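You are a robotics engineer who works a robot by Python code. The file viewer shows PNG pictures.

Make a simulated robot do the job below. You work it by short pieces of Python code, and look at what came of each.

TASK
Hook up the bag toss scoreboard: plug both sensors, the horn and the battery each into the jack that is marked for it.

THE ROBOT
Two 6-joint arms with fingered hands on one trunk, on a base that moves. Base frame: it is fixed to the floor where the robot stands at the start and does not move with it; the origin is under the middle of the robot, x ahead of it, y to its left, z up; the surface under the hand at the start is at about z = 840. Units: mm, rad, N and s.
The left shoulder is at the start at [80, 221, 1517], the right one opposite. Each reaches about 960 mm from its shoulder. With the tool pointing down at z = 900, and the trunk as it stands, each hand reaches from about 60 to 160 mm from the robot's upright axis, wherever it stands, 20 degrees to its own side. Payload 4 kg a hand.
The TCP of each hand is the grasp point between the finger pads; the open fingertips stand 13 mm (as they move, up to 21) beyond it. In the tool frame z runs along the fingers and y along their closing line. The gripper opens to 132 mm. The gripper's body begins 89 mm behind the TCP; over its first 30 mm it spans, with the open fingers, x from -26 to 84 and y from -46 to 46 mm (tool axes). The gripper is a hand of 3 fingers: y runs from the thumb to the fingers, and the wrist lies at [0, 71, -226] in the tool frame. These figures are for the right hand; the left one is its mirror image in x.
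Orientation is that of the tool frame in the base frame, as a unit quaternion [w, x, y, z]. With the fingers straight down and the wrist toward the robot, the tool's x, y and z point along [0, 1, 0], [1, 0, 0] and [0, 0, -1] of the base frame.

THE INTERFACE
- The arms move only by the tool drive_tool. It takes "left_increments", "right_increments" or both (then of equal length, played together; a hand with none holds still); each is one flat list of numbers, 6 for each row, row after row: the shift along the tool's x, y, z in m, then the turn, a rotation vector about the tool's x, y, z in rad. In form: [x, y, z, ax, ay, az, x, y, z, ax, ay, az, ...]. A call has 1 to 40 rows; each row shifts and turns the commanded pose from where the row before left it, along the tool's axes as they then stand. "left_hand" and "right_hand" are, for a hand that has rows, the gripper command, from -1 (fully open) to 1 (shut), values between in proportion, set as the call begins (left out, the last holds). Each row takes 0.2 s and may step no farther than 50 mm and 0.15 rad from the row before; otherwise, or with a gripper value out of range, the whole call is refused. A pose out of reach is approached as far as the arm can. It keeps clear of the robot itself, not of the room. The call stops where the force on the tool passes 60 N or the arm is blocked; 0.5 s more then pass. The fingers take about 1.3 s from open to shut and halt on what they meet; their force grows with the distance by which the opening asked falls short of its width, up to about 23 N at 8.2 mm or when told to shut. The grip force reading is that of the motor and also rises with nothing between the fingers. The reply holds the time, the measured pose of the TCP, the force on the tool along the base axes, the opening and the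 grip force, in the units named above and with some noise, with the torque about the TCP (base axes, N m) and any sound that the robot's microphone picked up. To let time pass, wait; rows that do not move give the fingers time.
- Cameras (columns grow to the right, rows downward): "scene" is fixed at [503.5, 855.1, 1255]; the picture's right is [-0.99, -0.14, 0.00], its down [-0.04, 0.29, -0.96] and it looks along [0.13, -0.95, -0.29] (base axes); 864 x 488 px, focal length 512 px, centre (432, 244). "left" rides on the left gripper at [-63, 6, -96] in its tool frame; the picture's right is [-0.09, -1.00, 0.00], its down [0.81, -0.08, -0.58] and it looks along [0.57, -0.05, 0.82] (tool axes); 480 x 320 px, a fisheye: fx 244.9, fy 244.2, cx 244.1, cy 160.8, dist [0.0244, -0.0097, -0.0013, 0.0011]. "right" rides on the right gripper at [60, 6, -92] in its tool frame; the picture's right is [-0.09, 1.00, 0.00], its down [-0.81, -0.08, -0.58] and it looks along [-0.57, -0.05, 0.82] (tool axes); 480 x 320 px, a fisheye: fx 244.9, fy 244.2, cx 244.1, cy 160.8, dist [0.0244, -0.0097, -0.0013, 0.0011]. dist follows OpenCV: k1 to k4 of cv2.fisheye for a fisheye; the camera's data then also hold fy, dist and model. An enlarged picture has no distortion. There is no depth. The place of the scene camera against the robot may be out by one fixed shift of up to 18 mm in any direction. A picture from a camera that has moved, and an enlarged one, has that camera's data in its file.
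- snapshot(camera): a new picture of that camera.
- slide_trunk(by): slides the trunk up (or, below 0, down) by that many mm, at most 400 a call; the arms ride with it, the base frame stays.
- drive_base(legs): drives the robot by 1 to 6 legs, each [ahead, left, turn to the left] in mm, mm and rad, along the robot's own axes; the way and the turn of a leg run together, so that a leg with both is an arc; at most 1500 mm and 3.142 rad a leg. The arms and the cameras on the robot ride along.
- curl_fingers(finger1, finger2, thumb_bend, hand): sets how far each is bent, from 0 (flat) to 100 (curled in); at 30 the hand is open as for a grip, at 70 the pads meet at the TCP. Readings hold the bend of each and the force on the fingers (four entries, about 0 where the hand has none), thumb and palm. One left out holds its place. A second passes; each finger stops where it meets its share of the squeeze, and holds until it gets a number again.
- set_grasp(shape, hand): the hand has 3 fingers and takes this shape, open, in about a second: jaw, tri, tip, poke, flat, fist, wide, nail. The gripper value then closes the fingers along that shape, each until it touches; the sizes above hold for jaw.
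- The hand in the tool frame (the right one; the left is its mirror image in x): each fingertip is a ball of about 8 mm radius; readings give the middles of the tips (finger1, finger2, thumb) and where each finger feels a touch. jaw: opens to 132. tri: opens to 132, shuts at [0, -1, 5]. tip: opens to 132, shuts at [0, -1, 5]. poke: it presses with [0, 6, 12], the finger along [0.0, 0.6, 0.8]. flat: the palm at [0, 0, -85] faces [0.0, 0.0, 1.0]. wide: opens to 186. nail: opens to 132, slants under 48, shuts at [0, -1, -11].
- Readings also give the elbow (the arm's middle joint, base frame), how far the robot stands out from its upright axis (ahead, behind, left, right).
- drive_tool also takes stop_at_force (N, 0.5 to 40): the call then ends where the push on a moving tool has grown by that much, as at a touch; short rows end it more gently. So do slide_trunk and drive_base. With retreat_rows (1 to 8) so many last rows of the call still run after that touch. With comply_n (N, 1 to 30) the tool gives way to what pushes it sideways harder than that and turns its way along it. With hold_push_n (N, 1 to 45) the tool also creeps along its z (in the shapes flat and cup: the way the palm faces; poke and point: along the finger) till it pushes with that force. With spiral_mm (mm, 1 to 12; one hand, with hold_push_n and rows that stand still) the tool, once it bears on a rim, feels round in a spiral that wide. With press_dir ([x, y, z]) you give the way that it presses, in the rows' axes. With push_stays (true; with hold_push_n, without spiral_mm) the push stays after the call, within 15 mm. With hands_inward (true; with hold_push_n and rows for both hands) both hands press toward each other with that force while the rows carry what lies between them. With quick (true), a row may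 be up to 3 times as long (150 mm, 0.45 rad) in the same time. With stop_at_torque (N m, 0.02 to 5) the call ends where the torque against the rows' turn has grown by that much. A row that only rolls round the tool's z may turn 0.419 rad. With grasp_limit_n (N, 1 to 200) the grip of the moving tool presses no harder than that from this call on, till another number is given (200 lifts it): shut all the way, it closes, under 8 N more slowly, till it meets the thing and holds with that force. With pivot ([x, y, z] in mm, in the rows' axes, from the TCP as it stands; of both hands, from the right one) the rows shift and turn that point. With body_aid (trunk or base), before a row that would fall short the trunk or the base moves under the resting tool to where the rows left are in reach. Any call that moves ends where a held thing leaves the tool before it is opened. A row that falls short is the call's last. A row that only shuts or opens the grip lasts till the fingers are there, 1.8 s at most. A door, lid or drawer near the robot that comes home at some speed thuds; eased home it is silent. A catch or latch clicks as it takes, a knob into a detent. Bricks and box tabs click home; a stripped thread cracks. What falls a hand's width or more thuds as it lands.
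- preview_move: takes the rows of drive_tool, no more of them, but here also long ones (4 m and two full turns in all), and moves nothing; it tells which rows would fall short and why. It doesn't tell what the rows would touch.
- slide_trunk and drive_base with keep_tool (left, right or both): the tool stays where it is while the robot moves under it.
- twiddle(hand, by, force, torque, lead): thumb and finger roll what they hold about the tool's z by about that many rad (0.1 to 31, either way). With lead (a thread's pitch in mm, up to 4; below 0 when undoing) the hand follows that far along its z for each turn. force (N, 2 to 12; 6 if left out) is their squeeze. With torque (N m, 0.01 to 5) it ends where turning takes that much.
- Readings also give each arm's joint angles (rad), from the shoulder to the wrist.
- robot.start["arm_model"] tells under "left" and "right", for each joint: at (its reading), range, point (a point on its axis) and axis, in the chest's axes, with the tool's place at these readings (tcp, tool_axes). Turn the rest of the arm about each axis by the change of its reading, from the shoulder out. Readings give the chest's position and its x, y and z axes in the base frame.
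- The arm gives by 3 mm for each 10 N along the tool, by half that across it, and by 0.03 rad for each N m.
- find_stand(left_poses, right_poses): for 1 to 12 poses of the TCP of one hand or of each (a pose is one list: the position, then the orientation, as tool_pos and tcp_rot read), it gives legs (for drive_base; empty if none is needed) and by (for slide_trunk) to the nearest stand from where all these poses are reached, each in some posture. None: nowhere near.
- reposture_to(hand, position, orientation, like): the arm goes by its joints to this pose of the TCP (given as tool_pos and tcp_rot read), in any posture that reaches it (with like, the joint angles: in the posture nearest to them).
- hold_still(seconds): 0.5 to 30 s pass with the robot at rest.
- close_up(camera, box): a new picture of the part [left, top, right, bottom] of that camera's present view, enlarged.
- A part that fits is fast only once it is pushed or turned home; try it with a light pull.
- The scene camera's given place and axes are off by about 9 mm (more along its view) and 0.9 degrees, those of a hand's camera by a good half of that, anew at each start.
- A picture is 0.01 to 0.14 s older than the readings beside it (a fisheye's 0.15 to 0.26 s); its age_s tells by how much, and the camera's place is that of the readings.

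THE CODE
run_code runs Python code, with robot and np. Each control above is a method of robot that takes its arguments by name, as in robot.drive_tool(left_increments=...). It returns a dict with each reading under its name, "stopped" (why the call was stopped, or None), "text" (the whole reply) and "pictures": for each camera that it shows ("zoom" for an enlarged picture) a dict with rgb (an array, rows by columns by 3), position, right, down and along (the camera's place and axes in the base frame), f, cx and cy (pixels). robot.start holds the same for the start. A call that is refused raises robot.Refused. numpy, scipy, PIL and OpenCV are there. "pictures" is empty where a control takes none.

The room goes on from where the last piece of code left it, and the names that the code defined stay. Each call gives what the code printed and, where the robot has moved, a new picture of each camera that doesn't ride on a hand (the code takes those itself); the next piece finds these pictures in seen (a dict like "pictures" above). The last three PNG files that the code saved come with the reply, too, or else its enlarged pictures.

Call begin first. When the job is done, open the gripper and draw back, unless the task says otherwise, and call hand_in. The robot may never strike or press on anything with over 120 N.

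Request:
begin()

```text
The code runs in /workdir/runs/start0.
time_s: 0.0
left_tool_pos: [729.0, 220.2, 987.9]
left_tcp_rot: [0.175, 0.685, 0.685, 0.175]
left_force: [0.9, 0.0, -0.5]
left_ft_torque: [-0.01, 0.01, 0.03]
left_gripper_width: 132.0
left_grip_force: 0.0
left_shape: jaw
left_bend: [30.0, 30.0, 30.0]
left_finger forces: [0.0, 0.0, 0.0, 0.0, 0.0, 0.0]
left_fingertips: [[-12.0, 74.6, 4.6], [11.9, 73.6, 5.2], [0.2, -74.8, 4.5]]
left_joint angles: [0.0, 0.639, 0.0, 0.995, 0.0, -1.829, 0.0]
left_elbow: [334.7, 221.9, 1240.6]
right_tool_pos: [662.9, -162.5, 984.4]
right_tcp_rot: [0.0, 0.707, 0.707, 0.0]
right_force: [-0.1, -0.7, 0.8]
right_ft_torque: [-0.02, -0.03, -0.03]
right_gripper_width: 131.8
right_grip_force: 0.0
right_shape: jaw
right_bend: [30.0, 30.0, 30.0]
right_finger forces: [0.0, 0.0, 0.0, 0.1, 0.0, 0.1]
right_fingertips: [[12.1, 73.8, 5.0], [-11.7, 74.4, 5.1], [0.5, -74.8, 3.9]]
right_joint angles: [-0.089, 0.96, 0.0, 0.367, 0.063, -2.021, 0.096]
right_elbow: [407.1, -190.7, 1330.9]
trunk travel left (down, up): [-769.0, 71.0]
robot x, y, heading: [-2.0, 0.8, -0.001]
stands out: [807.0, 290.0, 293.0, 298.0]
chest position: [5.2, 0.6, 1516.0]
chest axes: [[1.0, 0.0, -0.0039], [0.0, 1.0, -0.0002], [0.0039, 0.0002, 1.0]]
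at 0 s; pictures: scene
```

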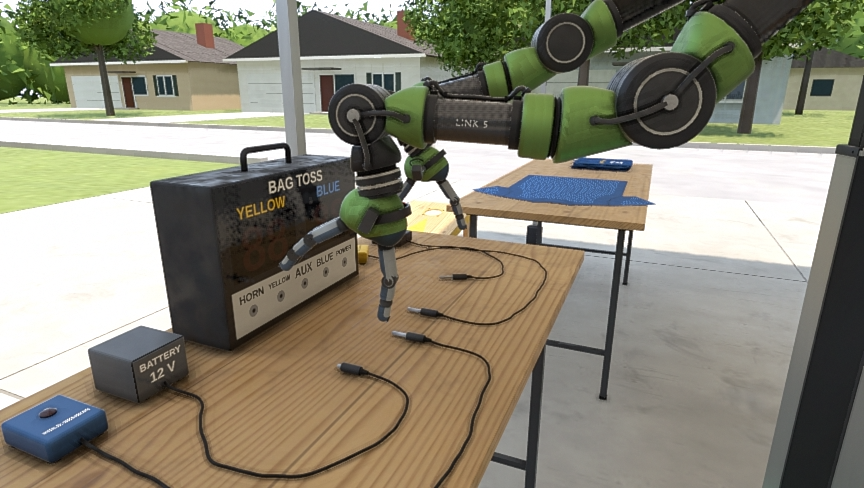

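```python
from PIL import Image
import cv2, time
print(robot.start.keys())
print(robot.start['arm_model'])
def save(p,name,scale=1):
    im=Image.fromarray(np.asarray(p['rgb']).astype(np.uint8))
    if scale!=1: im=im.resize((int(im.width*scale),int(im.height*scale)),Image.LANCZOS)
    im.save(name)
L=robot.snapshot(camera='left');R=robot.snapshot(camera='right')
print(L['text']);print({k:v for k,v in L['pictures']['left'].items() if k!='rgb'})
save(L['pictures']['left'],'l.png',2);save(R['pictures']['right'],'r.png',2)
Z=robot.close_up(camera='scene',box=[220,200,560,400])
print({k:v for k,v in Z['pictures']['zoom'].items() if k!='rgb'})
save(Z['pictures']['zoom'],'z.png')
```

```text
dict_keys(['stopped', 'text', 'time_s', 'left_tool_pos', 'left_tcp_rot', 'left_force', 'left_ft_torque', 'left_gripper_width', 'left_grip_force', 'left_shape', 'left_bend', 'left_finger forces', 'left_fingertips', 'left_joint angles', 'left_elbow', 'right_tool_pos', 'right_tcp_rot', 'right_force', 'right_ft_torque', 'right_gripper_width', 'right_grip_force', 'right_shape', 'right_bend', 'right_finger forces', 'right_fingertips', 'right_joint angles', 'right_elbow', 'trunk travel left (down, up)', 'robot x, y, heading', 'stands out', 'chest position', 'chest axes', 'pictures', 'arm_model'])
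{'left': {'at': [0.0, 0.63897, 0.0, 0.99554, 0.0, -1.8298, 0.0], 'range': [[-1.8675, 1.8675], [-1.15192, 2.16421], [0.0, 0.0], [0.03491, 2.56563], [-2.86234, 2.86234], [-2.00713, 2.00713], [-3.00197, 3.00197]], 'point': [[73.7, 220.6, 104.1], [74.1, 220.6, 0.5], [141.5, 220.6, -89.6], [329.3, 220.6, -276.9], [441.0, 220.6, -307.4], [673.1, 220.7, -291.7], [659.8, 220.7, -360.4]], 'axis': [[-0.0039, -0.0002, 1.0], [0.0001, -1.0, -0.0002], [0.0, 0.0, 0.0], [0.0001, -1.0, -0.0002], [-0.9977, 0.0, -0.0676], [0.0001, -1.0, -0.0002], [0.1902, -0.0002, 0.9817]], 'slides': [False, False, False, False, False, False, False], 'tcp': [720.7, 220.7, -523.2], 'tool_axes': [[-0.0001, 1.0, 0.0002], [0.8743, 0.0, 0.4853], [0.4853, 0.0002, -0.8743]]}, 'right': {'at': [-0.08936, 0.96011, 0.0, 0.36722, 0.06353, -2.02057, 0.09652], 'range': [[-1.8675, 1.8675], [-1.15192, 2.16421], [0.0, 0.0], [0.03491, 2.56563], [-2.86234, 2.86234], [-2.00713, 2.00713], [-3.00197, 3.00197]], 'point': [[73.7, -221.1, 104.0], [74.1, -221.1, 0.4], [166.1, -212.8, -63.8], [402.5, -191.7, -182.3], [499.4, -183.0, -245.1], [724.4, -162.8, -300.3], [679.7, -162.8, -354.2]], 'axis': [[0.0039, 0.0002, -1.0], [0.0893, -0.996, 0.0002], [0.0, 0.0, 0.0], [0.0893, -0.996, 0.0002], [0.9676, 0.0867, -0.2373], [0.0741, -0.9954, -0.0615], [-0.6381, 0.0001, -0.7699]], 'slides': [False, False, False, False, False, False, False], 'tcp': [655.1, -162.8, -526.3], 'tool_axes': [[0.0001, 1.0, 0.0], [1.0, -0.0001, 0.006], [0.006, 0.0, -1.0]]}}
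taken
{'position': array([ 687.5,  158.3, 1074.6]), 'right': array([-0.8743, -0.0931, -0.4764]), 'down': array([-0.3418,  0.815 ,  0.468 ]), 'along': array([ 0.3448,  0.572 , -0.7443]), 'f': 244.9, 'cx': 244.1, 'cy': 160.8, 'fy': 244.2, 'dist': array([ 0.0244, -0.0097, -0.0013,  0.0011]), 'model': 'fisheye', 'age_s': 0.221}
{'position': array([ 503.5,  855.1, 1255. ]), 'right': array([-0.9904, -0.1379,  0.    ]), 'down': array([-0.0407,  0.2921, -0.9555]), 'along': array([ 0.1317, -0.9464, -0.295 ]), 'f': 1248.8, 'cx': 534.5, 'cy': 107.4, 'age_s': 0.088}
at 0 s; pictures: l.png, r.png, z.png
```

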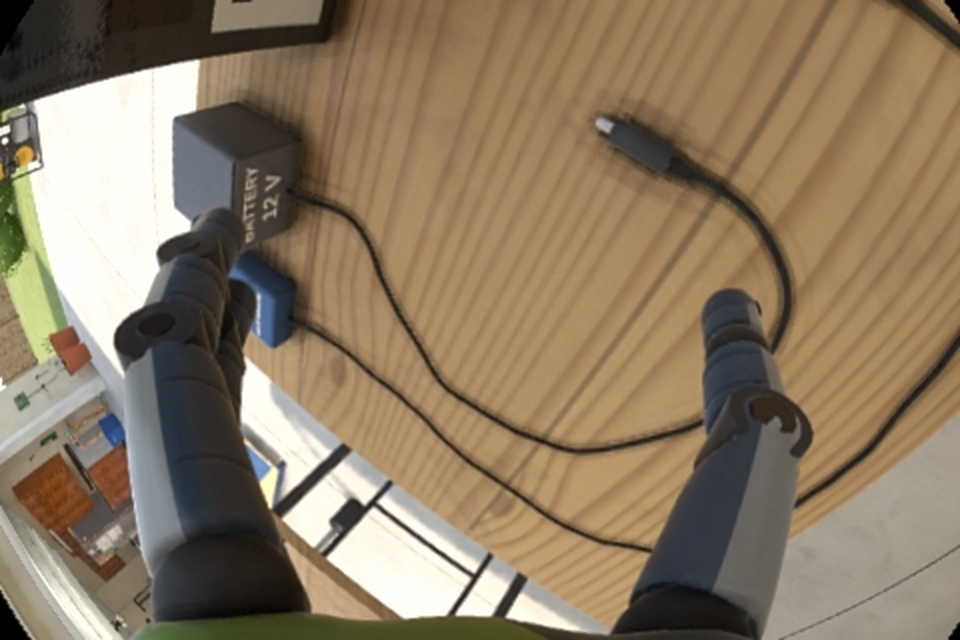

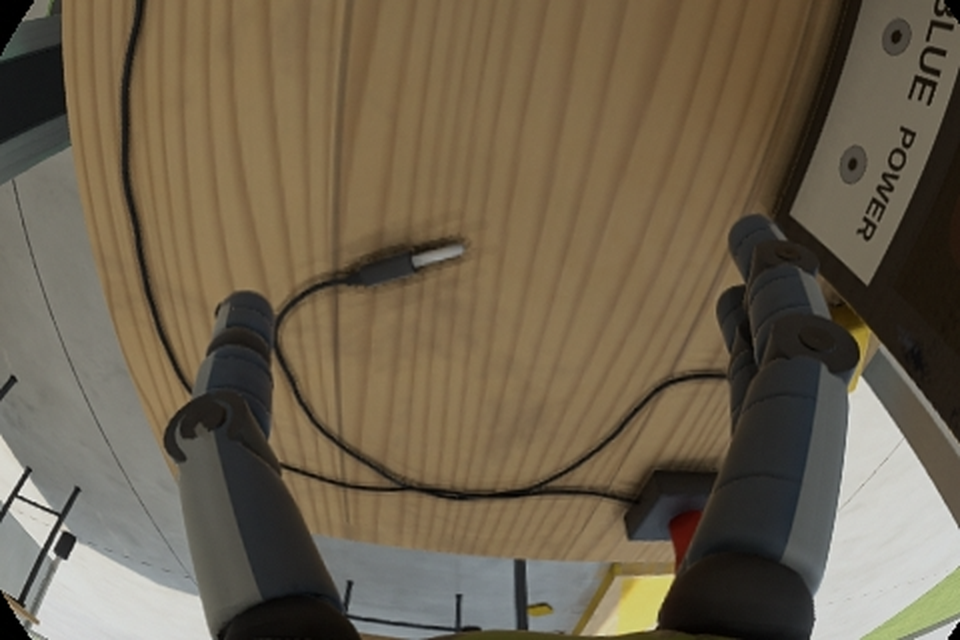

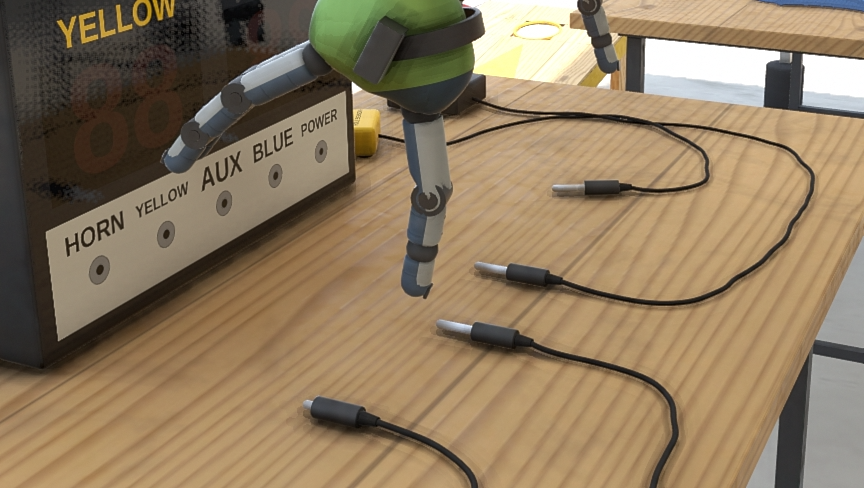

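```python
from scipy.spatial.transform import Rotation as Rot
def ray(p,u,v):
    if p.get('model')=='fisheye':
        K=np.array([[p['f'],0,p['cx']],[0,p['fy'],p['cy']],[0,0,1]])
        xd=(u-p['cx'])/p['f'];yd=(v-p['cy'])/p['fy'];rd=np.hypot(xd,yd);th=rd;k=p['dist']
        for _ in range(20):
            th=rd/(1+k[0]*th**2+k[1]*th**4+k[2]*th**6+k[3]*th**8)
        d=np.array([xd/max(rd,1e-9)*np.sin(th),yd/max(rd,1e-9)*np.sin(th),np.cos(th)])
    else:
        d=np.array([(u-p['cx'])/p['f'],(v-p['cy'])/p.get('fy',p['f']),1.])
    w=d[0]*np.array(p['right'])+d[1]*np.array(p['down'])+d[2]*np.array(p['along'])
    return np.array(p['position'],float),w/np.linalg.norm(w)
def onz(p,u,v,z):
    o,d=ray(p,u,v);return o+d*(z-o[2])/d[2]
def proj(p,P):
    q=np.array(P,float)-p['position'];x,y,z=q@p['right'],q@p['down'],q@p['along']
    if p.get('model')=='fisheye':
        r=np.hypot(x,y);th=np.arctan2(r,z);k=p['dist'];td=th*(1+k[0]*th**2+k[1]*th**4+k[2]*th**6+k[3]*th**8)
        return np.array([p['cx']+p['f']*td*x/r,p['cy']+p['fy']*td*y/r])
    return np.array([p['cx']+p['f']*x/z,p['cy']+p.get('fy',p['f'])*y/z])
def tri(rays):
    A=np.zeros((3,3));b=np.zeros(3)
    for o,d in rays:
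        M=np.eye(3)-np.outer(d,d);A+=M;b+=M@o
    P=np.linalg.solve(A,b)
    return P,[float(np.round(np.linalg.norm((np.eye(3)-np.outer(d,d))@(P-o)),2)) for o,d in rays]
np.set_printoptions(precision=2,suppress=True)
z0=Z['pictures']['zoom'];l0=L['pictures']['left'];r0=R['pictures']['right']
for n,pts in dict(A=[(305,407),(313,408),(362,416)],B=[(437,325),(472,332),(517,340)],C=[(475,266),(508,271),(548,277)],D=[(552,189),(585,188),(620,187)]).items():
    print(n,[onz(z0,*q,846) for q in pts])
print('box',onz(z0,42,366,840),onz(z0,355,183,840))
print('A',[onz(l0,u/2,v/2,846) for u,v in[(597,121),(614,131),(668,161)]])
print('D',[onz(r0,u/2,v/2,846) for u,v in[(464,249),(414,261),(360,275)]])
print(tri([ray(z0,305,407),ray(l0,597/2,121/2)]),tri([ray(z0,552,189),ray(r0,464/2,249/2)]))
print(tri([ray(z0,321,151),ray(r0,853/2,164/2)]),tri([ray(z0,276,175),ray(r0,897/2,37/2)]))
a=robot.close_up(camera='scene',box=[400,215,544,296])['pictures']['zoom'];save(a,'a.png')
b=robot.close_up(camera='right',box=[120,170,340,290])['pictures']['zoom'];save(b,'b.png')
c=robot.close_up(camera='scene',box=[0,320,300,488])['pictures']['zoom'];save(c,'c.png')
```

```text
A [array([740.64, 191.18, 846.  ]), array([735.32, 191.64, 846.  ]), array([702.52, 196.56, 846.  ])]
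B [array([682.46,  71.  , 846.  ]), array([655.89,  78.04, 846.  ]), array([622.83,  85.42, 846.  ])]
C [array([674.15, -31.7 , 846.  ]), array([646.96, -26.03, 846.  ]), array([614.68, -19.41, 846.  ])]
D [array([ 635.28, -208.2 ,  846.  ]), array([ 605.58, -214.93,  846.  ]), array([ 573.94, -221.94,  846.  ])]
box [936.18 154.94 840.  ] [ 822.94 -213.9   840.  ]
A [array([749.15, 199.2 , 846.  ]), array([740.16, 201.99, 846.  ]), array([712.21, 209.15, 846.  ])]
D [array([ 643.94, -216.67,  846.  ]), array([ 616.25, -221.12,  846.  ]), array([ 584.41, -226.51,  846.  ])]
(array([743.11, 197.36, 850.67]), [4.67, 4.67]) (array([ 640.09, -220.4 ,  840.41]), [3.35, 3.35])
(array([ 835.67, -161.06,  888.17]), [1.87, 1.87]) (array([854.8 , -96.56, 887.65]), [2.24, 2.24])
at 0 s; pictures: a.png, b.png, c.png
```

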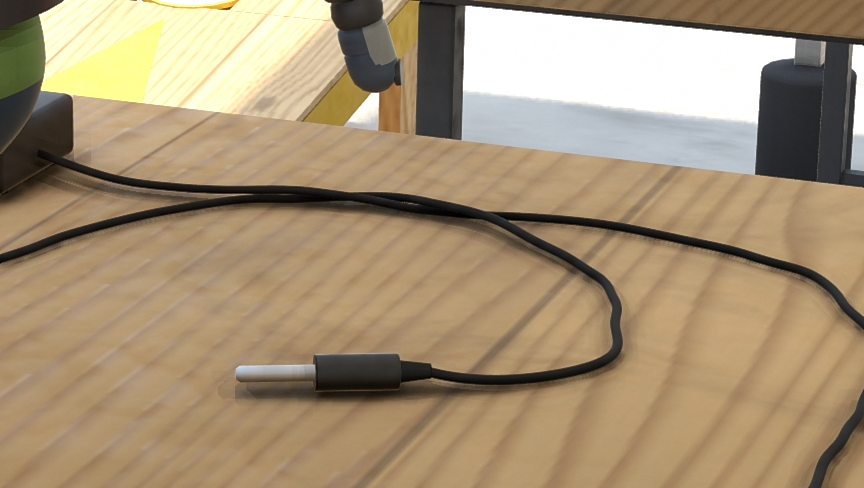

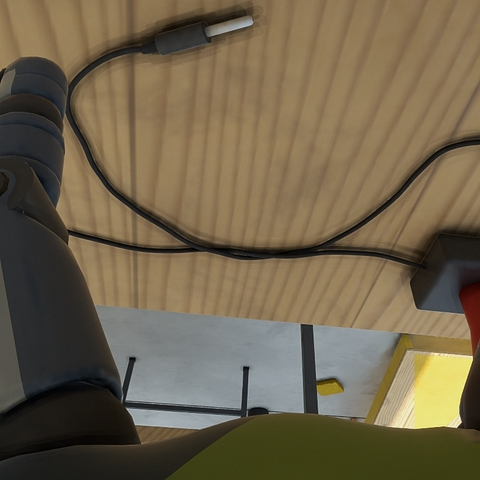

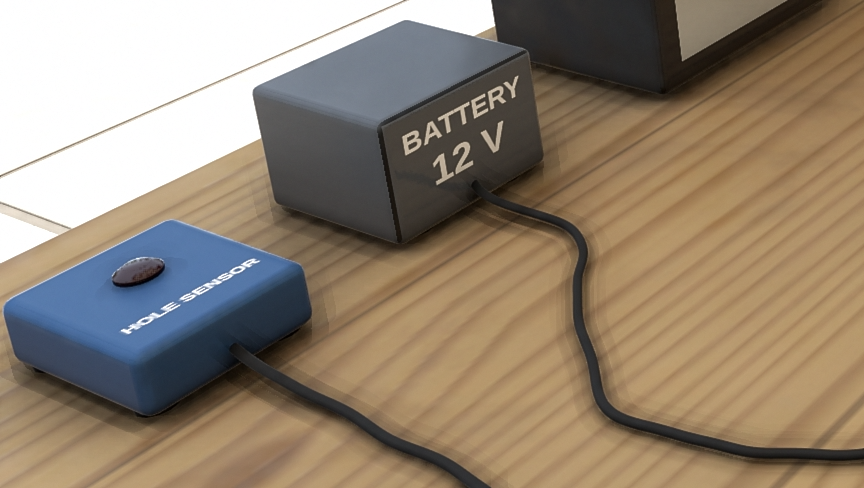

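```python
S=dict(robot.start)
def upd(r):
    for k,v in r.items():
        if k not in('pictures',): S[k]=v
    return r
def q2R(q): return Rot.from_quat([q[1],q[2],q[3],q[0]]).as_matrix()
def R2q(Rm):
    x,y,z,w=Rot.from_matrix(Rm).as_quat();return [w,x,y,z]
def pose(h): return np.array(S[h+'_tool_pos'],float),q2R(S[h+'_tcp_rot'])
def rows_to(p0,R0,p1,R1,step=30,rstep=0.12,nmin=1):
    rv=Rot.from_matrix(R0.T@R1).as_rotvec()
    n=max(nmin,int(np.ceil(np.linalg.norm(p1-p0)/step)),int(np.ceil(np.linalg.norm(rv)/rstep)))
    out=[];Rc=R0.copy()
    for i in range(n):
        out.append(list(Rc.T@(p1-p0)/n/1000)+list(rv/n));Rc=Rc@Rot.from_rotvec(rv/n).as_matrix()
    return out
def flat(rows): return [float(x) for r in rows for x in r]
def brief(h):
    p,Rm=pose(h)
    print(h,'t',S['time_s'],'pos',p,'x',Rm[:,0].round(3),'z',Rm[:,2].round(3),'F',S[h+'_force'],'w',S[h+'_gripper_width'],'gf',S[h+'_grip_force'],'stop',S['stopped'])
def move(h,p=None,Rm=None,step=30,rstep=0.12,nmin=1,grip=None,show=True,**kw):
    p0,R0=pose(h)
    p=p0 if p is None else np.array(p,float);Rm=R0 if Rm is None else Rm
    rows=rows_to(p0,R0,p,Rm,step,rstep,nmin)
    for i in range(0,len(rows),40):
        a={h+'_increments':flat(rows[i:i+40])}
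        if grip is not None:a[h+'_hand']=grip
        r=upd(robot.drive_tool(**a,**kw))
        if r['stopped']:break
    if show:brief(h)
    return r
def prev(h,p,Rm):
    p0,R0=pose(h)
    r=robot.preview_move(**{h+'_increments':flat(rows_to(p0,R0,np.array(p,float),Rm,45,0.14))});print(r['text']);return r
def snap(c): return robot.snapshot(camera=c)['pictures'][c]
def zoom(c,box): return robot.close_up(camera=c,box=[int(round(x)) for x in box])['pictures']['zoom']
p,Rm=pose('right')
r=move('right',[670,-330,960],Rm);print(r['text']);print(r['pictures'].keys())
r1=snap('right');save(r1,'r.png',2)
```

```text
right t 1.6 pos [ 665.7 -228.3  975.3] x [-0.  1.  0.] z [ 0.  0. -1.] F [0.4, 0.8, 0.7] w 131.8 gf 0.1 stop None
time_s: 1.6
left_tool_pos: [729.1, 219.9, 987.9]
left_tcp_rot: [0.174, 0.685, 0.685, 0.174]
left_force: [0.4, 0.7, -0.1]
left_ft_torque: [-0.02, 0.01, 0.0]
left_gripper_width: 132.0
left_grip_force: 0.1
left_shape: jaw
left_bend: [30.0, 30.0, 30.0]
left_finger forces: [0.0, 0.1, 0.1, 0.0, 0.0, 0.1]
left_fingertips: [[-12.0, 74.6, 4.6], [11.9, 73.6, 5.2], [0.2, -74.8, 4.5]]
left_joint angles: [0.0, 0.641, 0.0, 0.99, 0.0, -1.827, 0.0]
left_elbow: [333.6, 223.2, 1241.9]
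right_tool_pos: [665.7, -228.3, 975.3]
right_tcp_rot: [0.001, 0.707, 0.707, 0.002]
right_force: [0.4, 0.8, 0.7]
right_ft_torque: [0.0, 0.04, 0.03]
right_gripper_width: 131.8
right_grip_force: 0.1
right_shape: jaw
right_bend: [30.0, 30.0, 30.0]
right_finger forces: [0.0, 0.0, 0.1, 0.1, 0.0, 0.1]
right_fingertips: [[12.1, 73.8, 5.0], [-11.7, 74.4, 5.1], [0.5, -74.8, 3.9]]
right_joint angles: [0.012, 1.007, 0.0, 0.237, -0.007, -1.934, -0.012]
right_elbow: [416.7, -225.9, 1349.7]
right hand out of reach, approached as far as the arm can: row 3 (row 3: the arm is stretched; short by 19.0 mm and 0.0 rad)
right joints allow a turn about the tool's z of: [2.967, -2.967]
trunk travel left (down, up): [-769.0, 71.0]
robot x, y, heading: [-2.0, 0.8, -0.001]
stands out: [807.0, 290.0, 292.0, 294.0]
chest position: [5.4, -0.1, 1517.9]
chest axes: [[1.0, 0.0, -0.004], [0.0, 1.0, 0.0002], [0.004, -0.0002, 1.0]]
dict_keys([])
at 2 s; pictures: scene, r.png
```

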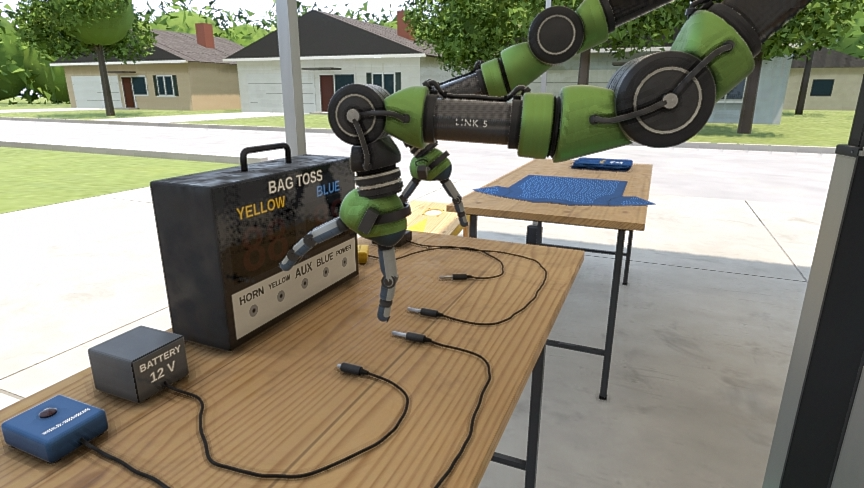

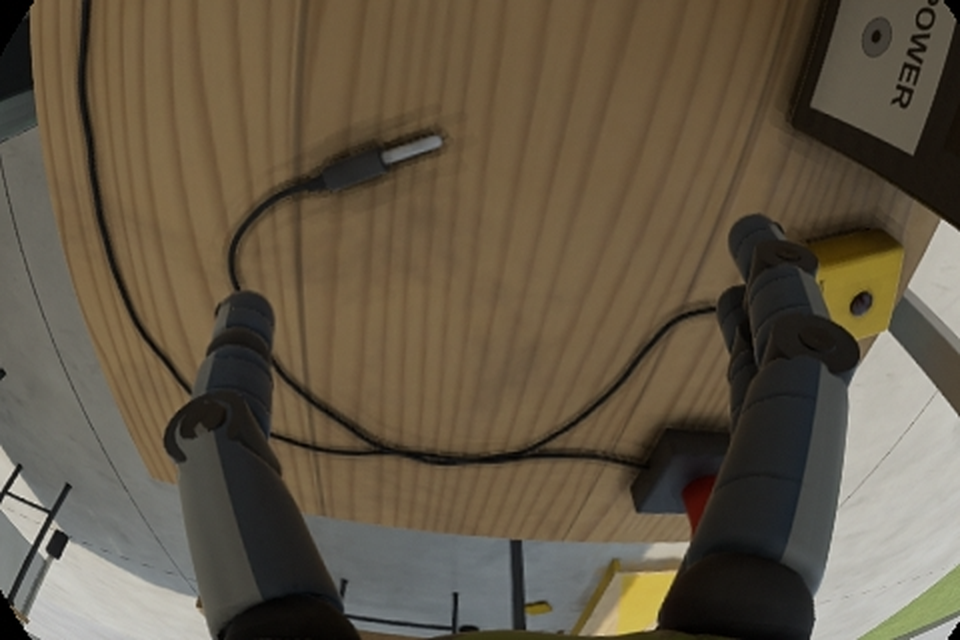

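```python
def Rwork(h,yaw,tilt):
    # plug axis heading yaw(deg); tool z leans forward by tilt(deg); camera on the rear side
    a=np.radians(yaw);t=np.radians(tilt)
    d=np.array([np.cos(a),np.sin(a),0]);up=np.array([0,0,1.])
    z=d*np.sin(t)-up*np.cos(t);fw=d*np.cos(t)+up*np.sin(t)
    x=-fw if h=='right' else fw
    return np.column_stack([x,np.cross(z,x),z])
def PP(p,Rm):return [float(v) for v in list(p)+R2q(Rm)]
prev('right',[620,-380,980],Rwork('right',0,10))
prev('right',[600,-220,850],Rwork('right',10,20))
prev('right',[850,-100,888],Rwork('right',-17,20))
print(robot.find_stand(right_poses=[PP([600,-220,850],Rwork('right',10,20)),PP([650,-25,850],Rwork('right',-10,20)),PP([830,-160,888],Rwork('right',-17,20)),PP([900,110,888],Rwork('right',-17,20))])['text'])
print(robot.find_stand(left_poses=[PP([720,200,850],Rwork('left',-10,20)),PP([650,80,850],Rwork('left',-10,20)),PP([830,-160,888],Rwork('left',-17,20)),PP([900,110,888],Rwork('left',-17,20))])['text'])
s=seen['scene']
print([onz(s,*q,840) for q in[(585,251),(475,487),(0,410),(410,232)]])
```

```text
right hand would fall short: row 2, 3, 4, 5, 6, 7, 8, 9, 10, 11, 12 (row 2: joint 5 at its end (1 is at the shoulder); short by 14.0 mm and 0.14 rad; another posture of the arm reaches the last pose; with body_aid the robot looks for a place from which the rows are in reach)
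right fingertips at the last pose, as now bent (base frame): [[604.0, -305.0, 977.0], [628.0, -305.0, 981.0], [616.0, -454.0, 980.0]]
every row is in reach
right fingertips at the last pose, as now bent (base frame): [[573.0, -149.0, 844.0], [595.0, -145.0, 853.0], [609.0, -293.0, 850.0]]
right hand would fall short: row 1, 2, 3, 4, 5, 6, 7, 8, 9, 10 (row 1: the arm is stretched; short by 23.0 mm and 0.122 rad; no clear posture reaches the last pose from here; it does with the base 100.0 mm ahead and 0.0 to the left and the trunk moved by -300.0; with body_aid the robot looks for a place from which the rows are in reach)
right fingertips at the last pose, as now bent (base frame): [[857.0, -26.0, 883.0], [879.0, -32.0, 891.0], [824.0, -172.0, 888.0]]
legs: [[300.0, 300.0, 0.0]]
by: -100.0
legs: [[300.0, -75.0, 0.0]]
by: -200.0
[array([ 281.32, -469.95,  840.  ]), array([519.67, 400.95, 840.  ]), array([1158.32,  350.67,  840.  ]), array([ 770.27, -587.1 ,  840.  ])]
at 2 s; pictures: scene
```

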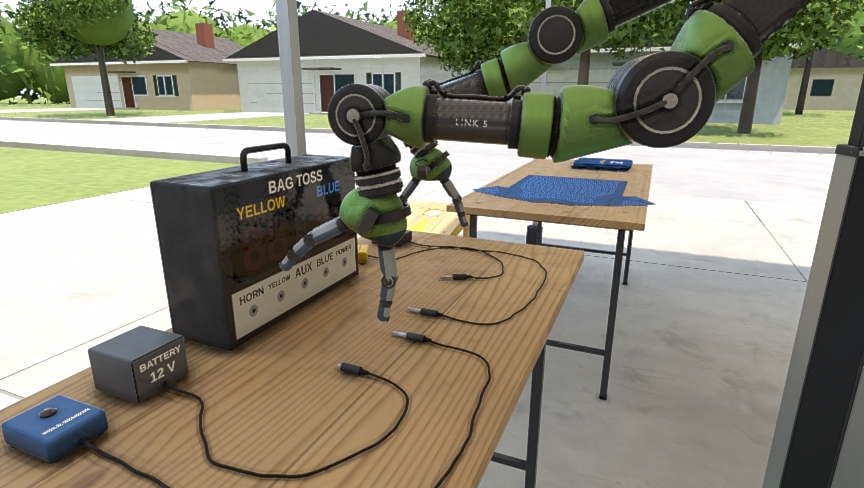

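```python
AM=robot.start['arm_model']
def fk(h,q,full=False):
    m=AM[h];Rm=np.eye(3);t=np.zeros(3);pts=[]
    for i in range(7):
        ax=np.array(m['axis'][i],float);pt=np.array(m['point'][i],float)
        pts.append(Rm@pt+t)
        if np.linalg.norm(ax)<.5:continue
        Ri=Rot.from_rotvec(ax/np.linalg.norm(ax)*(q[i]-m['at'][i])).as_matrix()
        t=t+Rm@(pt-Ri@pt);Rm=Rm@Ri
    P=Rm@np.array(m['tcp'])+t;Rt=Rm@np.array(m['tool_axes']).T
    return (P,Rt,pts) if full else (P,Rt)
print(fk('right',S['right_joint angles'])[0]+S['chest position'],S['right_tool_pos'])
def gripto(h,g,n=3,**kw):
    r=upd(robot.drive_tool(**{h+'_increments':[0.]*6*n,h+'_hand':g},**kw));return r
ims=[]
for sh in['tri','tip','nail','jaw']:
    upd(robot.set_grasp(shape=sh,hand='left'))
    for g in[0.4,0.75]:
        gripto('left',g,6);print(sh,g,S['left_gripper_width'],S['left_fingertips'],S['left_bend'])
    ims.append(np.vstack([cv2.resize(zoom('scene',[270,170,450,350])['rgb'],(480,480)),snap('left')['rgb']]))
Image.fromarray(np.hstack(ims)).save('a.png')
```

```text
[ 661.67 -228.55  980.35] [665.7, -228.3, 975.3]
tri 0.4 39.3 [[-12.2, 28.2, 4.6], [11.3, 28.1, 5.2], [0.8, -28.7, 3.3]] [58.0, 58.0, 58.0]
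tri 0.75 16.6 [[-11.9, 16.7, 4.9], [12.3, 15.6, 5.3], [-0.8, -17.4, 4.0]] [65.0, 65.0, 65.0]
tip 0.4 40.1 [[-11.2, 27.9, 5.0], [12.5, 27.7, 4.5], [-0.3, -28.9, 3.6]] [58.0, 58.0, 58.0]
tip 0.75 16.3 [[-12.5, 15.4, 5.8], [11.7, 16.3, 5.2], [-0.2, -17.4, 3.8]] [65.0, 65.0, 65.0]
nail 0.4 39.6 [[-11.9, 27.9, -11.0], [11.6, 27.5, -11.1], [0.3, -28.8, -12.2]] [62.0, 62.0, 48.0]
nail 0.75 16.3 [[-12.3, 15.4, -10.9], [12.3, 15.9, -10.6], [-0.2, -17.5, -12.0]] [71.0, 71.0, 50.0]
jaw 0.4 38.9 [[-11.3, 27.4, 4.5], [11.8, 29.1, 5.4], [-0.4, -29.0, 4.2]] [58.0, 58.0, 58.0]
jaw 0.75 16.3 [[-11.9, 15.7, 5.5], [12.4, 15.6, 5.3], [0.3, -17.6, 4.4]] [65.0, 65.0, 65.0]
at 26 s; pictures: scene, a.png
```

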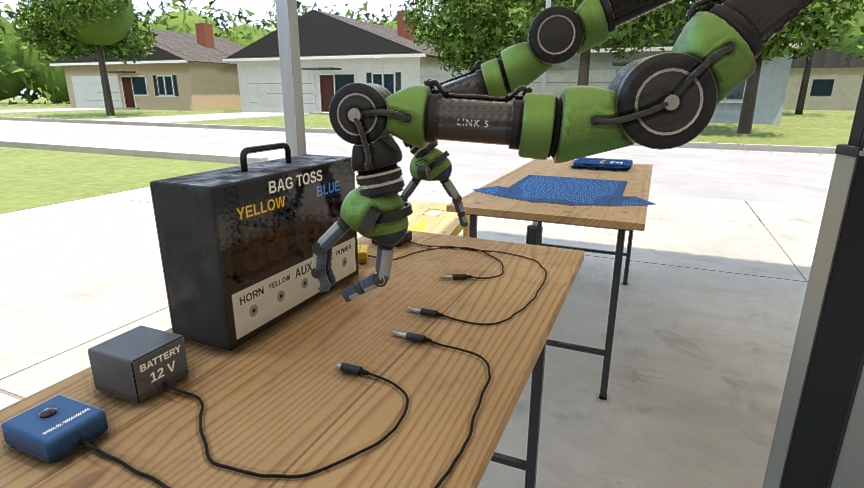

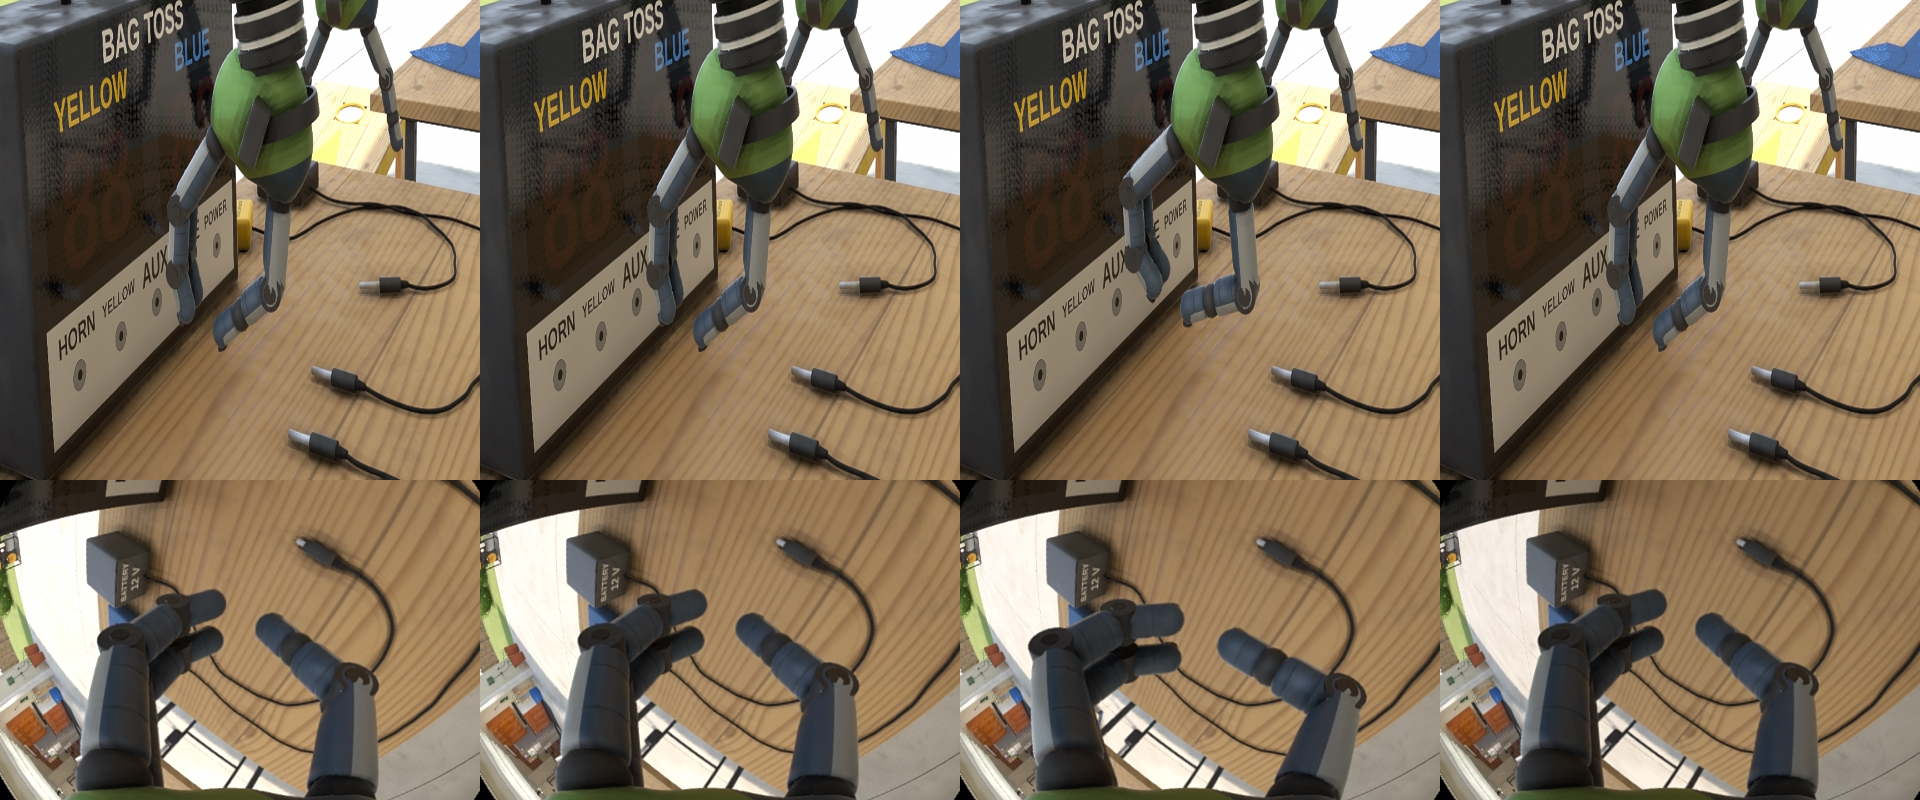

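```python
from scipy.optimize import least_squares
IDX=[0,1,3,4,5,6]
def Rz(a):return Rot.from_euler('z',a).as_matrix()
def ik(h,P,Rt,base,q0=None,tries=6):
    # base=(x,y,heading,chest z)
    Rb=Rz(base[2]);c=np.array([base[0],base[1],base[3]-3])+Rb@np.array([8,0,0])
    Pl=Rb.T@(np.array(P,float)-c);Rl=Rb.T@Rt
    rg=np.array(AM[h]['range'])[IDX]
    def f(x):
        q=np.zeros(7);q[IDX]=x;p,Rm=fk(h,q)
        return np.r_[(p-Pl)/200,Rot.from_matrix(Rm.T@Rl).as_rotvec()]
    sols=[];rs=np.random.RandomState(0)
    for t in range(tries):
        x0=np.clip(np.array(q0)[IDX],rg[:,0]+1e-3,rg[:,1]-1e-3) if (q0 is not None and t==0) else rs.uniform(rg[:,0],rg[:,1])
        s=least_squares(f,x0,bounds=(rg[:,0],rg[:,1]),max_nfev=60)
        if s.cost<1e-6:
            q=np.zeros(7);q[IDX]=s.x
            if not any(np.abs(q-k).max()<.02 for k in sols):sols.append(q)
    return sols
s=seen['scene']
def onplane(p,u,v,P0,n):
    o,d=ray(p,u,v);return o+d*((np.array(P0)-o)@n)/(d@n)
n0=np.array([.956,-.293,0])
print('top',onplane(s,209,185,[936,155,840],n0),'column',[onplane(s,u,v,[0,80,0],np.array([0,1.,0])) for u,v in[(838,150),(765,488)]])
print('legs',onplane(s,535,350,[330,-400,0],np.array([.264,.964,0])))
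for base in[(0,0,0,1350),(100,0,-.27,1400),(130,100,-.27,1400),(130,100,-.27,1300)]:
  print(base)
  for h in['right','left']:
    for n,P,yaw in[('A',[725,202,850],-15),('B',[645,80,850],-13),('C',[635,-25,850],-11),('D',[600,-222,850],10),('pow',[815,-155,888],-17),('horn',[893,110,888],-17)]:
        print(h,n,ik(h,P,Rwork(h,yaw,13),base,S[h+'_joint angles'],4))
```

```text
top [ 935.9   154.66 1114.26] column [array([  51.84,   80.  , 1171.51]), array([ 43.64,  80.  , 606.36])]
legs [ 397.49 -418.48  567.93]
(0, 0, 0, 1350)
right A []
right B [array([-0.63,  0.89,  0.  ,  0.58, -0.61, -1.87, -0.7 ]), array([-0.63,  0.89,  0.  ,  0.58,  2.53,  1.87,  2.44])]
right C [array([-0.49,  0.59,  0.  ,  1.12,  2.43,  1.96,  2.14])]
right D [array([-0.13,  0.23,  0.  ,  1.67,  2.45,  1.63,  1.47])]
right pow []
right horn []
left A [array([-0.13,  0.57,  0.  ,  1.15, -0.67, -1.43, -1.63]), array([-0.13,  0.57,  0.  ,  1.15,  2.47,  1.43,  1.51])]
left B [array([-0.38,  0.44,  0.  ,  1.37, -0.73, -1.68, -1.47]), array([-0.38,  0.44,  0.  ,  1.37,  2.42,  1.68,  1.67])]
left C [array([-0.56,  0.56,  0.  ,  1.17, -0.74, -1.76, -1.26]), array([-0.56,  0.56,  0.  ,  1.17,  2.4 ,  1.76,  1.88])]
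left D []
left pow []
left horn []
(100, 0, -0.27, 1400)
right A []
right B [array([-0.95,  0.83,  0.  ,  0.55, -0.58, -1.82, -0.6 ]), array([-0.95,  0.83,  0.  ,  0.55,  2.56,  1.82,  2.54])]
right C [array([-0.81,  0.5 ,  0.  ,  1.12, -0.68, -1.92, -0.9 ]), array([-0.81,  0.5 ,  0.  ,  1.12,  2.46,  1.92,  2.24])]
right D [array([-0.45,  0.12,  0.  ,  1.68, -0.7 , -1.57, -1.57]), array([-0.45,  0.12,  0.  ,  1.68,  2.44,  1.57,  1.57])]
right pow []
right horn []
left A [array([ 0.17,  0.11,  0.  ,  1.69, -0.66, -1.48, -1.69]), array([0.17, 0.11, 0.  , 1.69, 2.48, 1.48, 1.45])]
left B [array([-0.19,  0.  ,  0.  ,  1.81, -0.74, -1.73, -1.41]), array([-0.19,  0.  ,  0.  ,  1.81,  2.4 ,  1.73,  1.73])]
left C [array([-0.42,  0.14,  0.  ,  1.65, -0.75, -1.89, -1.2 ]), array([-0.42,  0.14,  0.  ,  1.65,  2.39,  1.89,  1.94])]
left D []
left pow [array([-0.4 ,  0.86,  0.  ,  0.6 , -0.72, -1.56, -1.07]), array([-0.4 ,  0.86,  0.  ,  0.6 ,  2.42,  1.56,  2.07])]
left horn [array([ 0.05,  0.65,  0.  ,  0.99, -0.69, -1.4 , -1.53]), array([0.05, 0.65, 0.  , 0.99, 2.45, 1.4 , 1.62])]
(130, 100, -0.27, 1400)
right A []
right B [array([-0.84,  0.47,  0.  ,  1.18, -0.67, -1.98, -0.86]), array([-0.84,  0.47,  0.  ,  1.18,  2.47,  1.98,  2.28])]
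right C [array([-0.67,  0.29,  0.  ,  1.45, -0.73, -1.92, -1.09]), array([-0.67,  0.29,  0.  ,  1.45,  2.41,  1.92,  2.05])]
right D [array([-0.2 ,  0.02,  0.  ,  1.79, -0.63, -1.44, -1.77]), array([-0.2 ,  0.02,  0.  ,  1.79,  2.51,  1.44,  1.37])]
right pow [array([-0.37,  0.82,  0.  ,  0.67, -0.72, -1.6 , -1.08]), array([-0.37,  0.82,  0.  ,  0.67,  2.42,  1.6 ,  2.07])]
right horn []
left A [array([-0.08,  0.09,  0.  ,  1.71, -0.72, -1.63, -1.51]), array([-0.08,  0.09,  0.  ,  1.71,  2.43,  1.63,  1.64])]
left B [array([-0.44,  0.08,  0.  ,  1.72, -0.75, -1.89, -1.22]), array([-0.44,  0.08,  0.  ,  1.72,  2.39,  1.89,  1.92])]
left C [array([-0.62,  0.28,  0.  ,  1.47, -0.72, -1.99, -1.01]), array([-0.62,  0.28,  0.  ,  1.47,  2.42,  1.99,  2.13])]
left D []
left pow []
left horn [array([-0.13,  0.65,  0.  ,  0.98, -0.72, -1.51, -1.39]), array([-0.13,  0.65,  0.  ,  0.98,  2.42,  1.51,  1.75])]
(130, 100, -0.27, 1300)
right A []
right B []
right C []
right D [array([-0.2 ,  0.1 ,  0.  ,  2.01,  2.52,  1.68,  1.2 ])]
right pow [array([-0.37,  0.81,  0.  ,  0.99, -0.75, -1.83, -1.28]), array([-0.37,  0.81,  0.  ,  0.99,  2.39,  1.83,  1.86])]
right horn []
left A [array([-0.08,  0.16,  0.  ,  1.92, -0.75, -1.85, -1.7 ]), array([-0.08,  0.16,  0.  ,  1.92,  2.39,  1.85,  1.44])]
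left B []
left C []
left D []
left pow [array([-0.54,  1.09,  0.  ,  0.44, -0.71, -1.71, -1.02]), array([-0.54,  1.09,  0.  ,  0.44,  2.43,  1.71,  2.13])]
left horn [array([-0.13,  0.68,  0.  ,  1.22, -0.73, -1.71, -1.57]), array([-0.13,  0.68,  0.  ,  1.22,  2.42,  1.71,  1.58])]
at 26 s; pictures: none, as the robot has not moved
```

```python
prev('left',[520,230,1080],Rwork('left',0,35))
prev('right',[520,-260,1080],Rwork('right',0,35))
prev('right',[560,-240,1000],Rwork('right',0,35))
```

```text
every row is in reach
left fingertips at the last pose, as now bent (base frame): [[513.0, 214.0, 1069.0], [533.0, 214.0, 1082.0], [522.0, 247.0, 1076.0]]
right hand would fall short: row 1, 2, 3, 4, 5, 6, 7, 8, 9, 10, 11, 12 (row 1: joint 5 at its end (1 is at the shoulder); short by 14.0 mm and 0.105 rad; another posture of the arm reaches the last pose; with body_aid the robot looks for a place from which the rows are in reach)
right fingertips at the last pose, as now bent (base frame): [[508.0, -185.0, 1072.0], [528.0, -185.0, 1086.0], [517.0, -334.0, 1080.0]]
right hand would fall short: row 1, 2, 3, 4, 5, 6, 7, 8, 9, 10, 11, 12 (row 1: joint 5 at its end (1 is at the shoulder); short by 8.0 mm and 0.105 rad; another posture of the arm reaches the last pose; with body_aid the robot looks for a place from which the rows are in reach)
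right fingertips at the last pose, as now bent (base frame): [[548.0, -166.0, 992.0], [568.0, -166.0, 1006.0], [557.0, -315.0, 1000.0]]
at 26 s; pictures: scene
```

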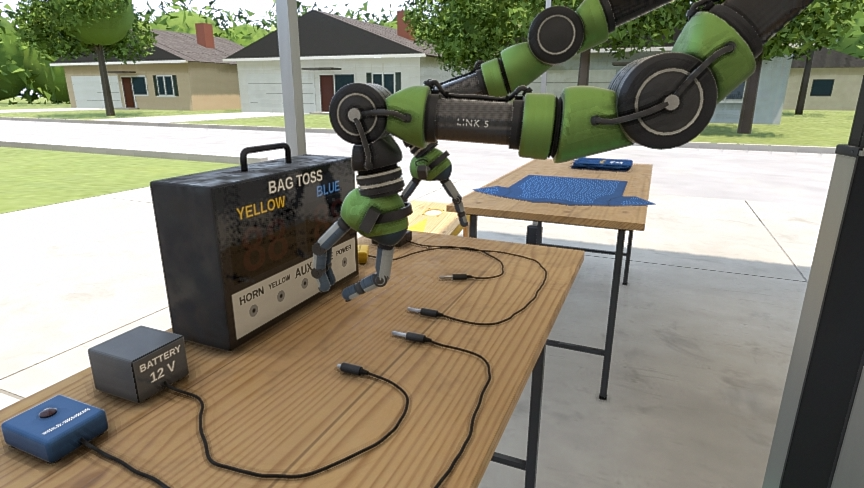

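```python
move('left',[520,230,1080],Rwork('left',0,35),step=40)
p,Rm=pose('right')
move('right',[660,-235,1000],Rot.from_euler('y',-30,degrees=True).as_matrix()@Rm,step=40)
prev('right',[520,-260,1080],Rwork('right',0,35))
```

```text
left t 29.3 pos [ 520.3  229.1 1078.6] x [ 0.82 -0.    0.58] z [ 0.58  0.   -0.82] F [0.7, 0.2, -0.8] w 16.3 gf 0.0 stop None
right t 30.1 pos [ 663.7 -229.9  976.8] x [-0.  1.  0.] z [ 0.02  0.   -1.  ] F [-0.4, 0.2, 0.2] w 131.8 gf 0.0 stop None
right hand would fall short: row 1, 2, 3, 4, 5, 6, 7, 8, 9, 10, 11, 12 (row 1: joint 5 at its end (1 is at the shoulder); short by 15.0 mm and 0.122 rad; another posture of the arm reaches the last pose; with body_aid the robot looks for a place from which the rows are in reach)
right fingertips at the last pose, as now bent (base frame): [[511.0, -184.0, 1070.0], [531.0, -184.0, 1084.0], [520.0, -333.0, 1078.0]]
at 30 s; pictures: scene
```

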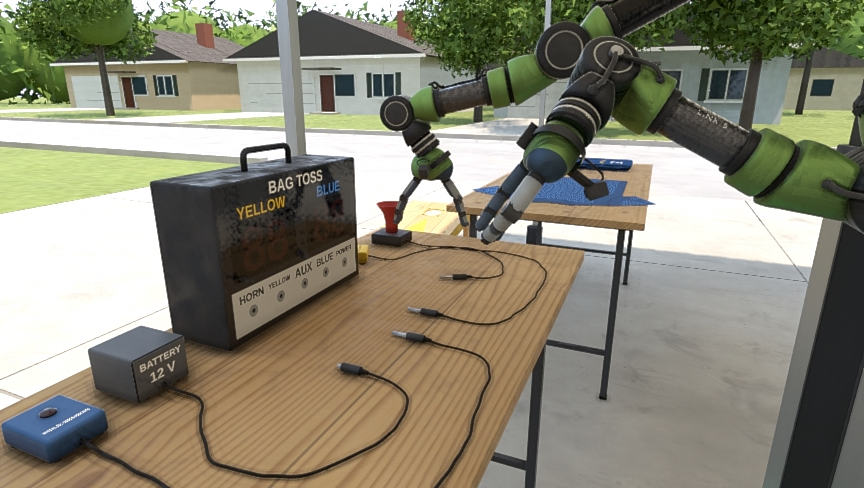

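```python
print(S['text'])
p,Rm=pose('right')
print(ik('right',[660,-235,1000],Rot.from_euler('y',-30,degrees=True).as_matrix()@Rm,(0,0,0,1516),S['right_joint angles']))
prev('right',[660,-235,1000],Rot.from_euler('y',-30,degrees=True).as_matrix()@Rm)
prev('right',[660,-235,980],Rot.from_euler('y',-10,degrees=True).as_matrix()@Rm)
prev('right',[650,-235,960],Rot.from_euler('y',-20,degrees=True).as_matrix()@Rm)
```

```text
time_s: 30.1
left_tool_pos: [520.6, 230.7, 1079.9]
left_tcp_rot: [0.0, 0.953, 0.001, 0.302]
left_force: [-0.5, 0.5, -0.4]
left_ft_torque: [-0.01, -0.03, 0.02]
left_gripper_width: 16.3
left_grip_force: 0.0
left_shape: jaw
left_bend: [65.0, 65.0, 65.0]
left_finger forces: [0.0, 0.0, 0.0, 0.1, 0.0, 0.0]
left_fingertips: [[-11.9, 15.7, 5.5], [12.4, 15.6, 5.3], [0.3, -17.6, 4.4]]
left_joint angles: [-0.197, -0.12, 0.0, 2.173, -0.801, -1.588, -1.356]
left_elbow: [73.4, 223.5, 1137.4]
right_tool_pos: [663.7, -229.9, 976.8]
right_tcp_rot: [0.005, 0.707, 0.707, 0.008]
right_force: [-0.4, 0.2, 0.2]
right_ft_torque: [-0.02, -0.01, -0.02]
right_gripper_width: 131.8
right_grip_force: 0.0
right_shape: jaw
right_bend: [30.0, 30.0, 30.0]
right_finger forces: [0.0, 0.1, 0.1, 0.0, 0.1, 0.0]
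right_fingertips: [[12.1, 73.8, 5.0], [-11.7, 74.4, 5.1], [0.5, -74.8, 3.9]]
right_joint angles: [0.012, 0.927, 0.0, 0.408, -0.005, -2.011, -0.014]
right_elbow: [403.6, -226.0, 1324.9]
right hand out of reach, approached as far as the arm can: row 1 (row 1: joint 5 at its end (1 is at the shoulder); short by 5.0 mm and 0.087 rad)
right joints allow a turn about the tool's z of: [2.967, -2.967]
trunk travel left (down, up): [-769.0, 71.0]
robot x, y, heading: [-2.0, 0.8, -0.001]
stands out: [785.0, 290.0, 305.0, 294.0]
chest position: [3.9, -0.1, 1516.9]
chest axes: [[1.0, 0.0, -0.0029], [0.0, 1.0, 0.0001], [0.0029, -0.0001, 1.0]]
[array([ 0.03,  0.4 ,  0.  ,  1.42, -0.  , -1.97, -0.03])]
right hand would fall short: row 1, 2, 3, 4 (row 1: joint 5 at its end (1 is at the shoulder); short by 7.0 mm and 0.122 rad; another posture of the arm reaches the last pose; with body_aid the robot looks for a place from which the rows are in reach)
right fingertips at the last pose, as now bent (base frame): [[724.0, -221.0, 1036.0], [724.0, -245.0, 1036.0], [596.0, -233.0, 959.0]]
right hand would fall short: row 1, 2 (row 1: joint 5 at its end (1 is at the shoulder); short by 4.0 mm and 0.087 rad; the last pose is in reach with the trunk moved by 50.0 mm; with body_aid the robot looks for a place from which the rows are in reach)
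right fingertips at the last pose, as now bent (base frame): [[732.0, -221.0, 991.0], [732.0, -245.0, 991.0], [585.0, -233.0, 963.0]]
right hand would fall short: row 1, 2, 3 (row 1: joint 5 at its end (1 is at the shoulder); short by 7.0 mm and 0.105 rad; another posture of the arm reaches the last pose; with body_aid the robot looks for a place from which the rows are in reach)
right fingertips at the last pose, as now bent (base frame): [[719.0, -221.0, 984.0], [719.0, -245.0, 984.0], [580.0, -233.0, 931.0]]
at 30 s; pictures: scene
```

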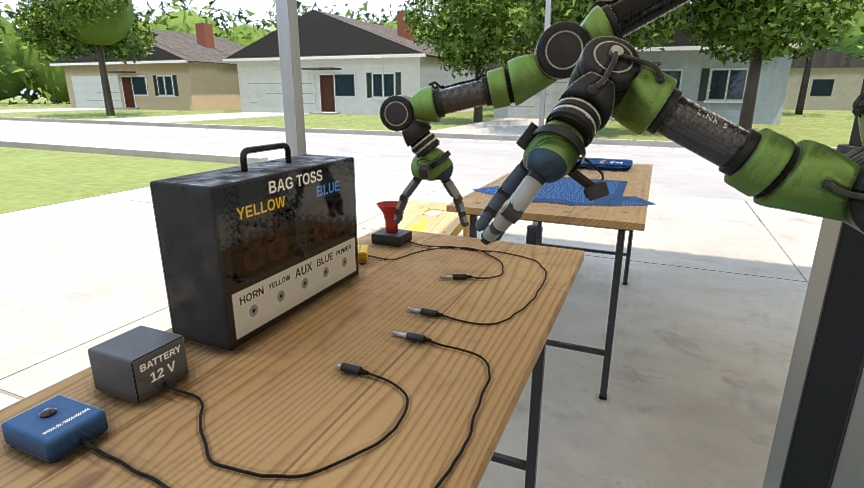

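```python
def chest(): return np.array(S['chest position'],float),np.array(S['chest axes'],float).T
def curbase():
    x,y,hd=S['robot x, y, heading'];return (x,y,hd,S['chest position'][2])
def path_rows(h,poses):
    p0,R0=pose(h);rows=[]
    for p,Rm in poses:
        rows+=rows_to(p0,R0,np.array(p,float),Rm,45,0.14);p0,R0=np.array(p,float),Rm
    return rows
def jposes(h,P,Rt,n=14):
    q0=np.array(S[h+'_joint angles']);sol=ik(h,P,Rt,curbase(),q0,6)
    q1=min(sol,key=lambda q:np.abs(q-q0).sum());c,Rc=chest();p0,R0=pose(h)
    e0=p0-(Rc@fk(h,q0)[0]+c);e1=np.array(P)-(Rc@fk(h,q1)[0]+c);out=[]
    for t in np.linspace(0,1,n+1)[1:]:
        p,Rm=fk(h,q0+(q1-q0)*t);out.append((Rc@p+c+e0*(1-t)+e1*t,Rc@Rm))
    out[-1]=(np.array(P,float),Rt)
    return out,q1
ps,q1=jposes('right',[520,-260,1060],Rwork('right',0,35));print(q1,np.array([p for p,_ in ps]))
rows=path_rows('right',ps);print(len(rows));print(robot.preview_move(right_increments=flat(rows))['text'])
```

```text
[-0.1  -0.14  0.    2.14 -0.76 -1.49 -1.38] [[ 671.79 -228.88  963.55]
 [ 676.88 -227.82  953.51]
 [ 678.89 -226.83  946.63]
 [ 677.8  -226.04  942.83]
 [ 673.63 -225.61  942.01]
 [ 666.44 -225.67  944.09]
 [ 656.37 -226.38  949.01]
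 [ 643.55 -227.89  956.69]
 [ 628.18 -230.33  967.1 ]
 [ 610.44 -233.83  980.23]
 [ 590.56 -238.48  996.05]
 [ 568.72 -244.37 1014.61]
 [ 545.14 -251.53 1035.91]
 [ 520.   -260.   1060.  ]]
14
every row is in reach
right fingertips at the last pose, as now bent (base frame): [[511.0, -184.0, 1050.0], [530.0, -184.0, 1064.0], [520.0, -333.0, 1059.0]]
at 30 s; pictures: scene
```

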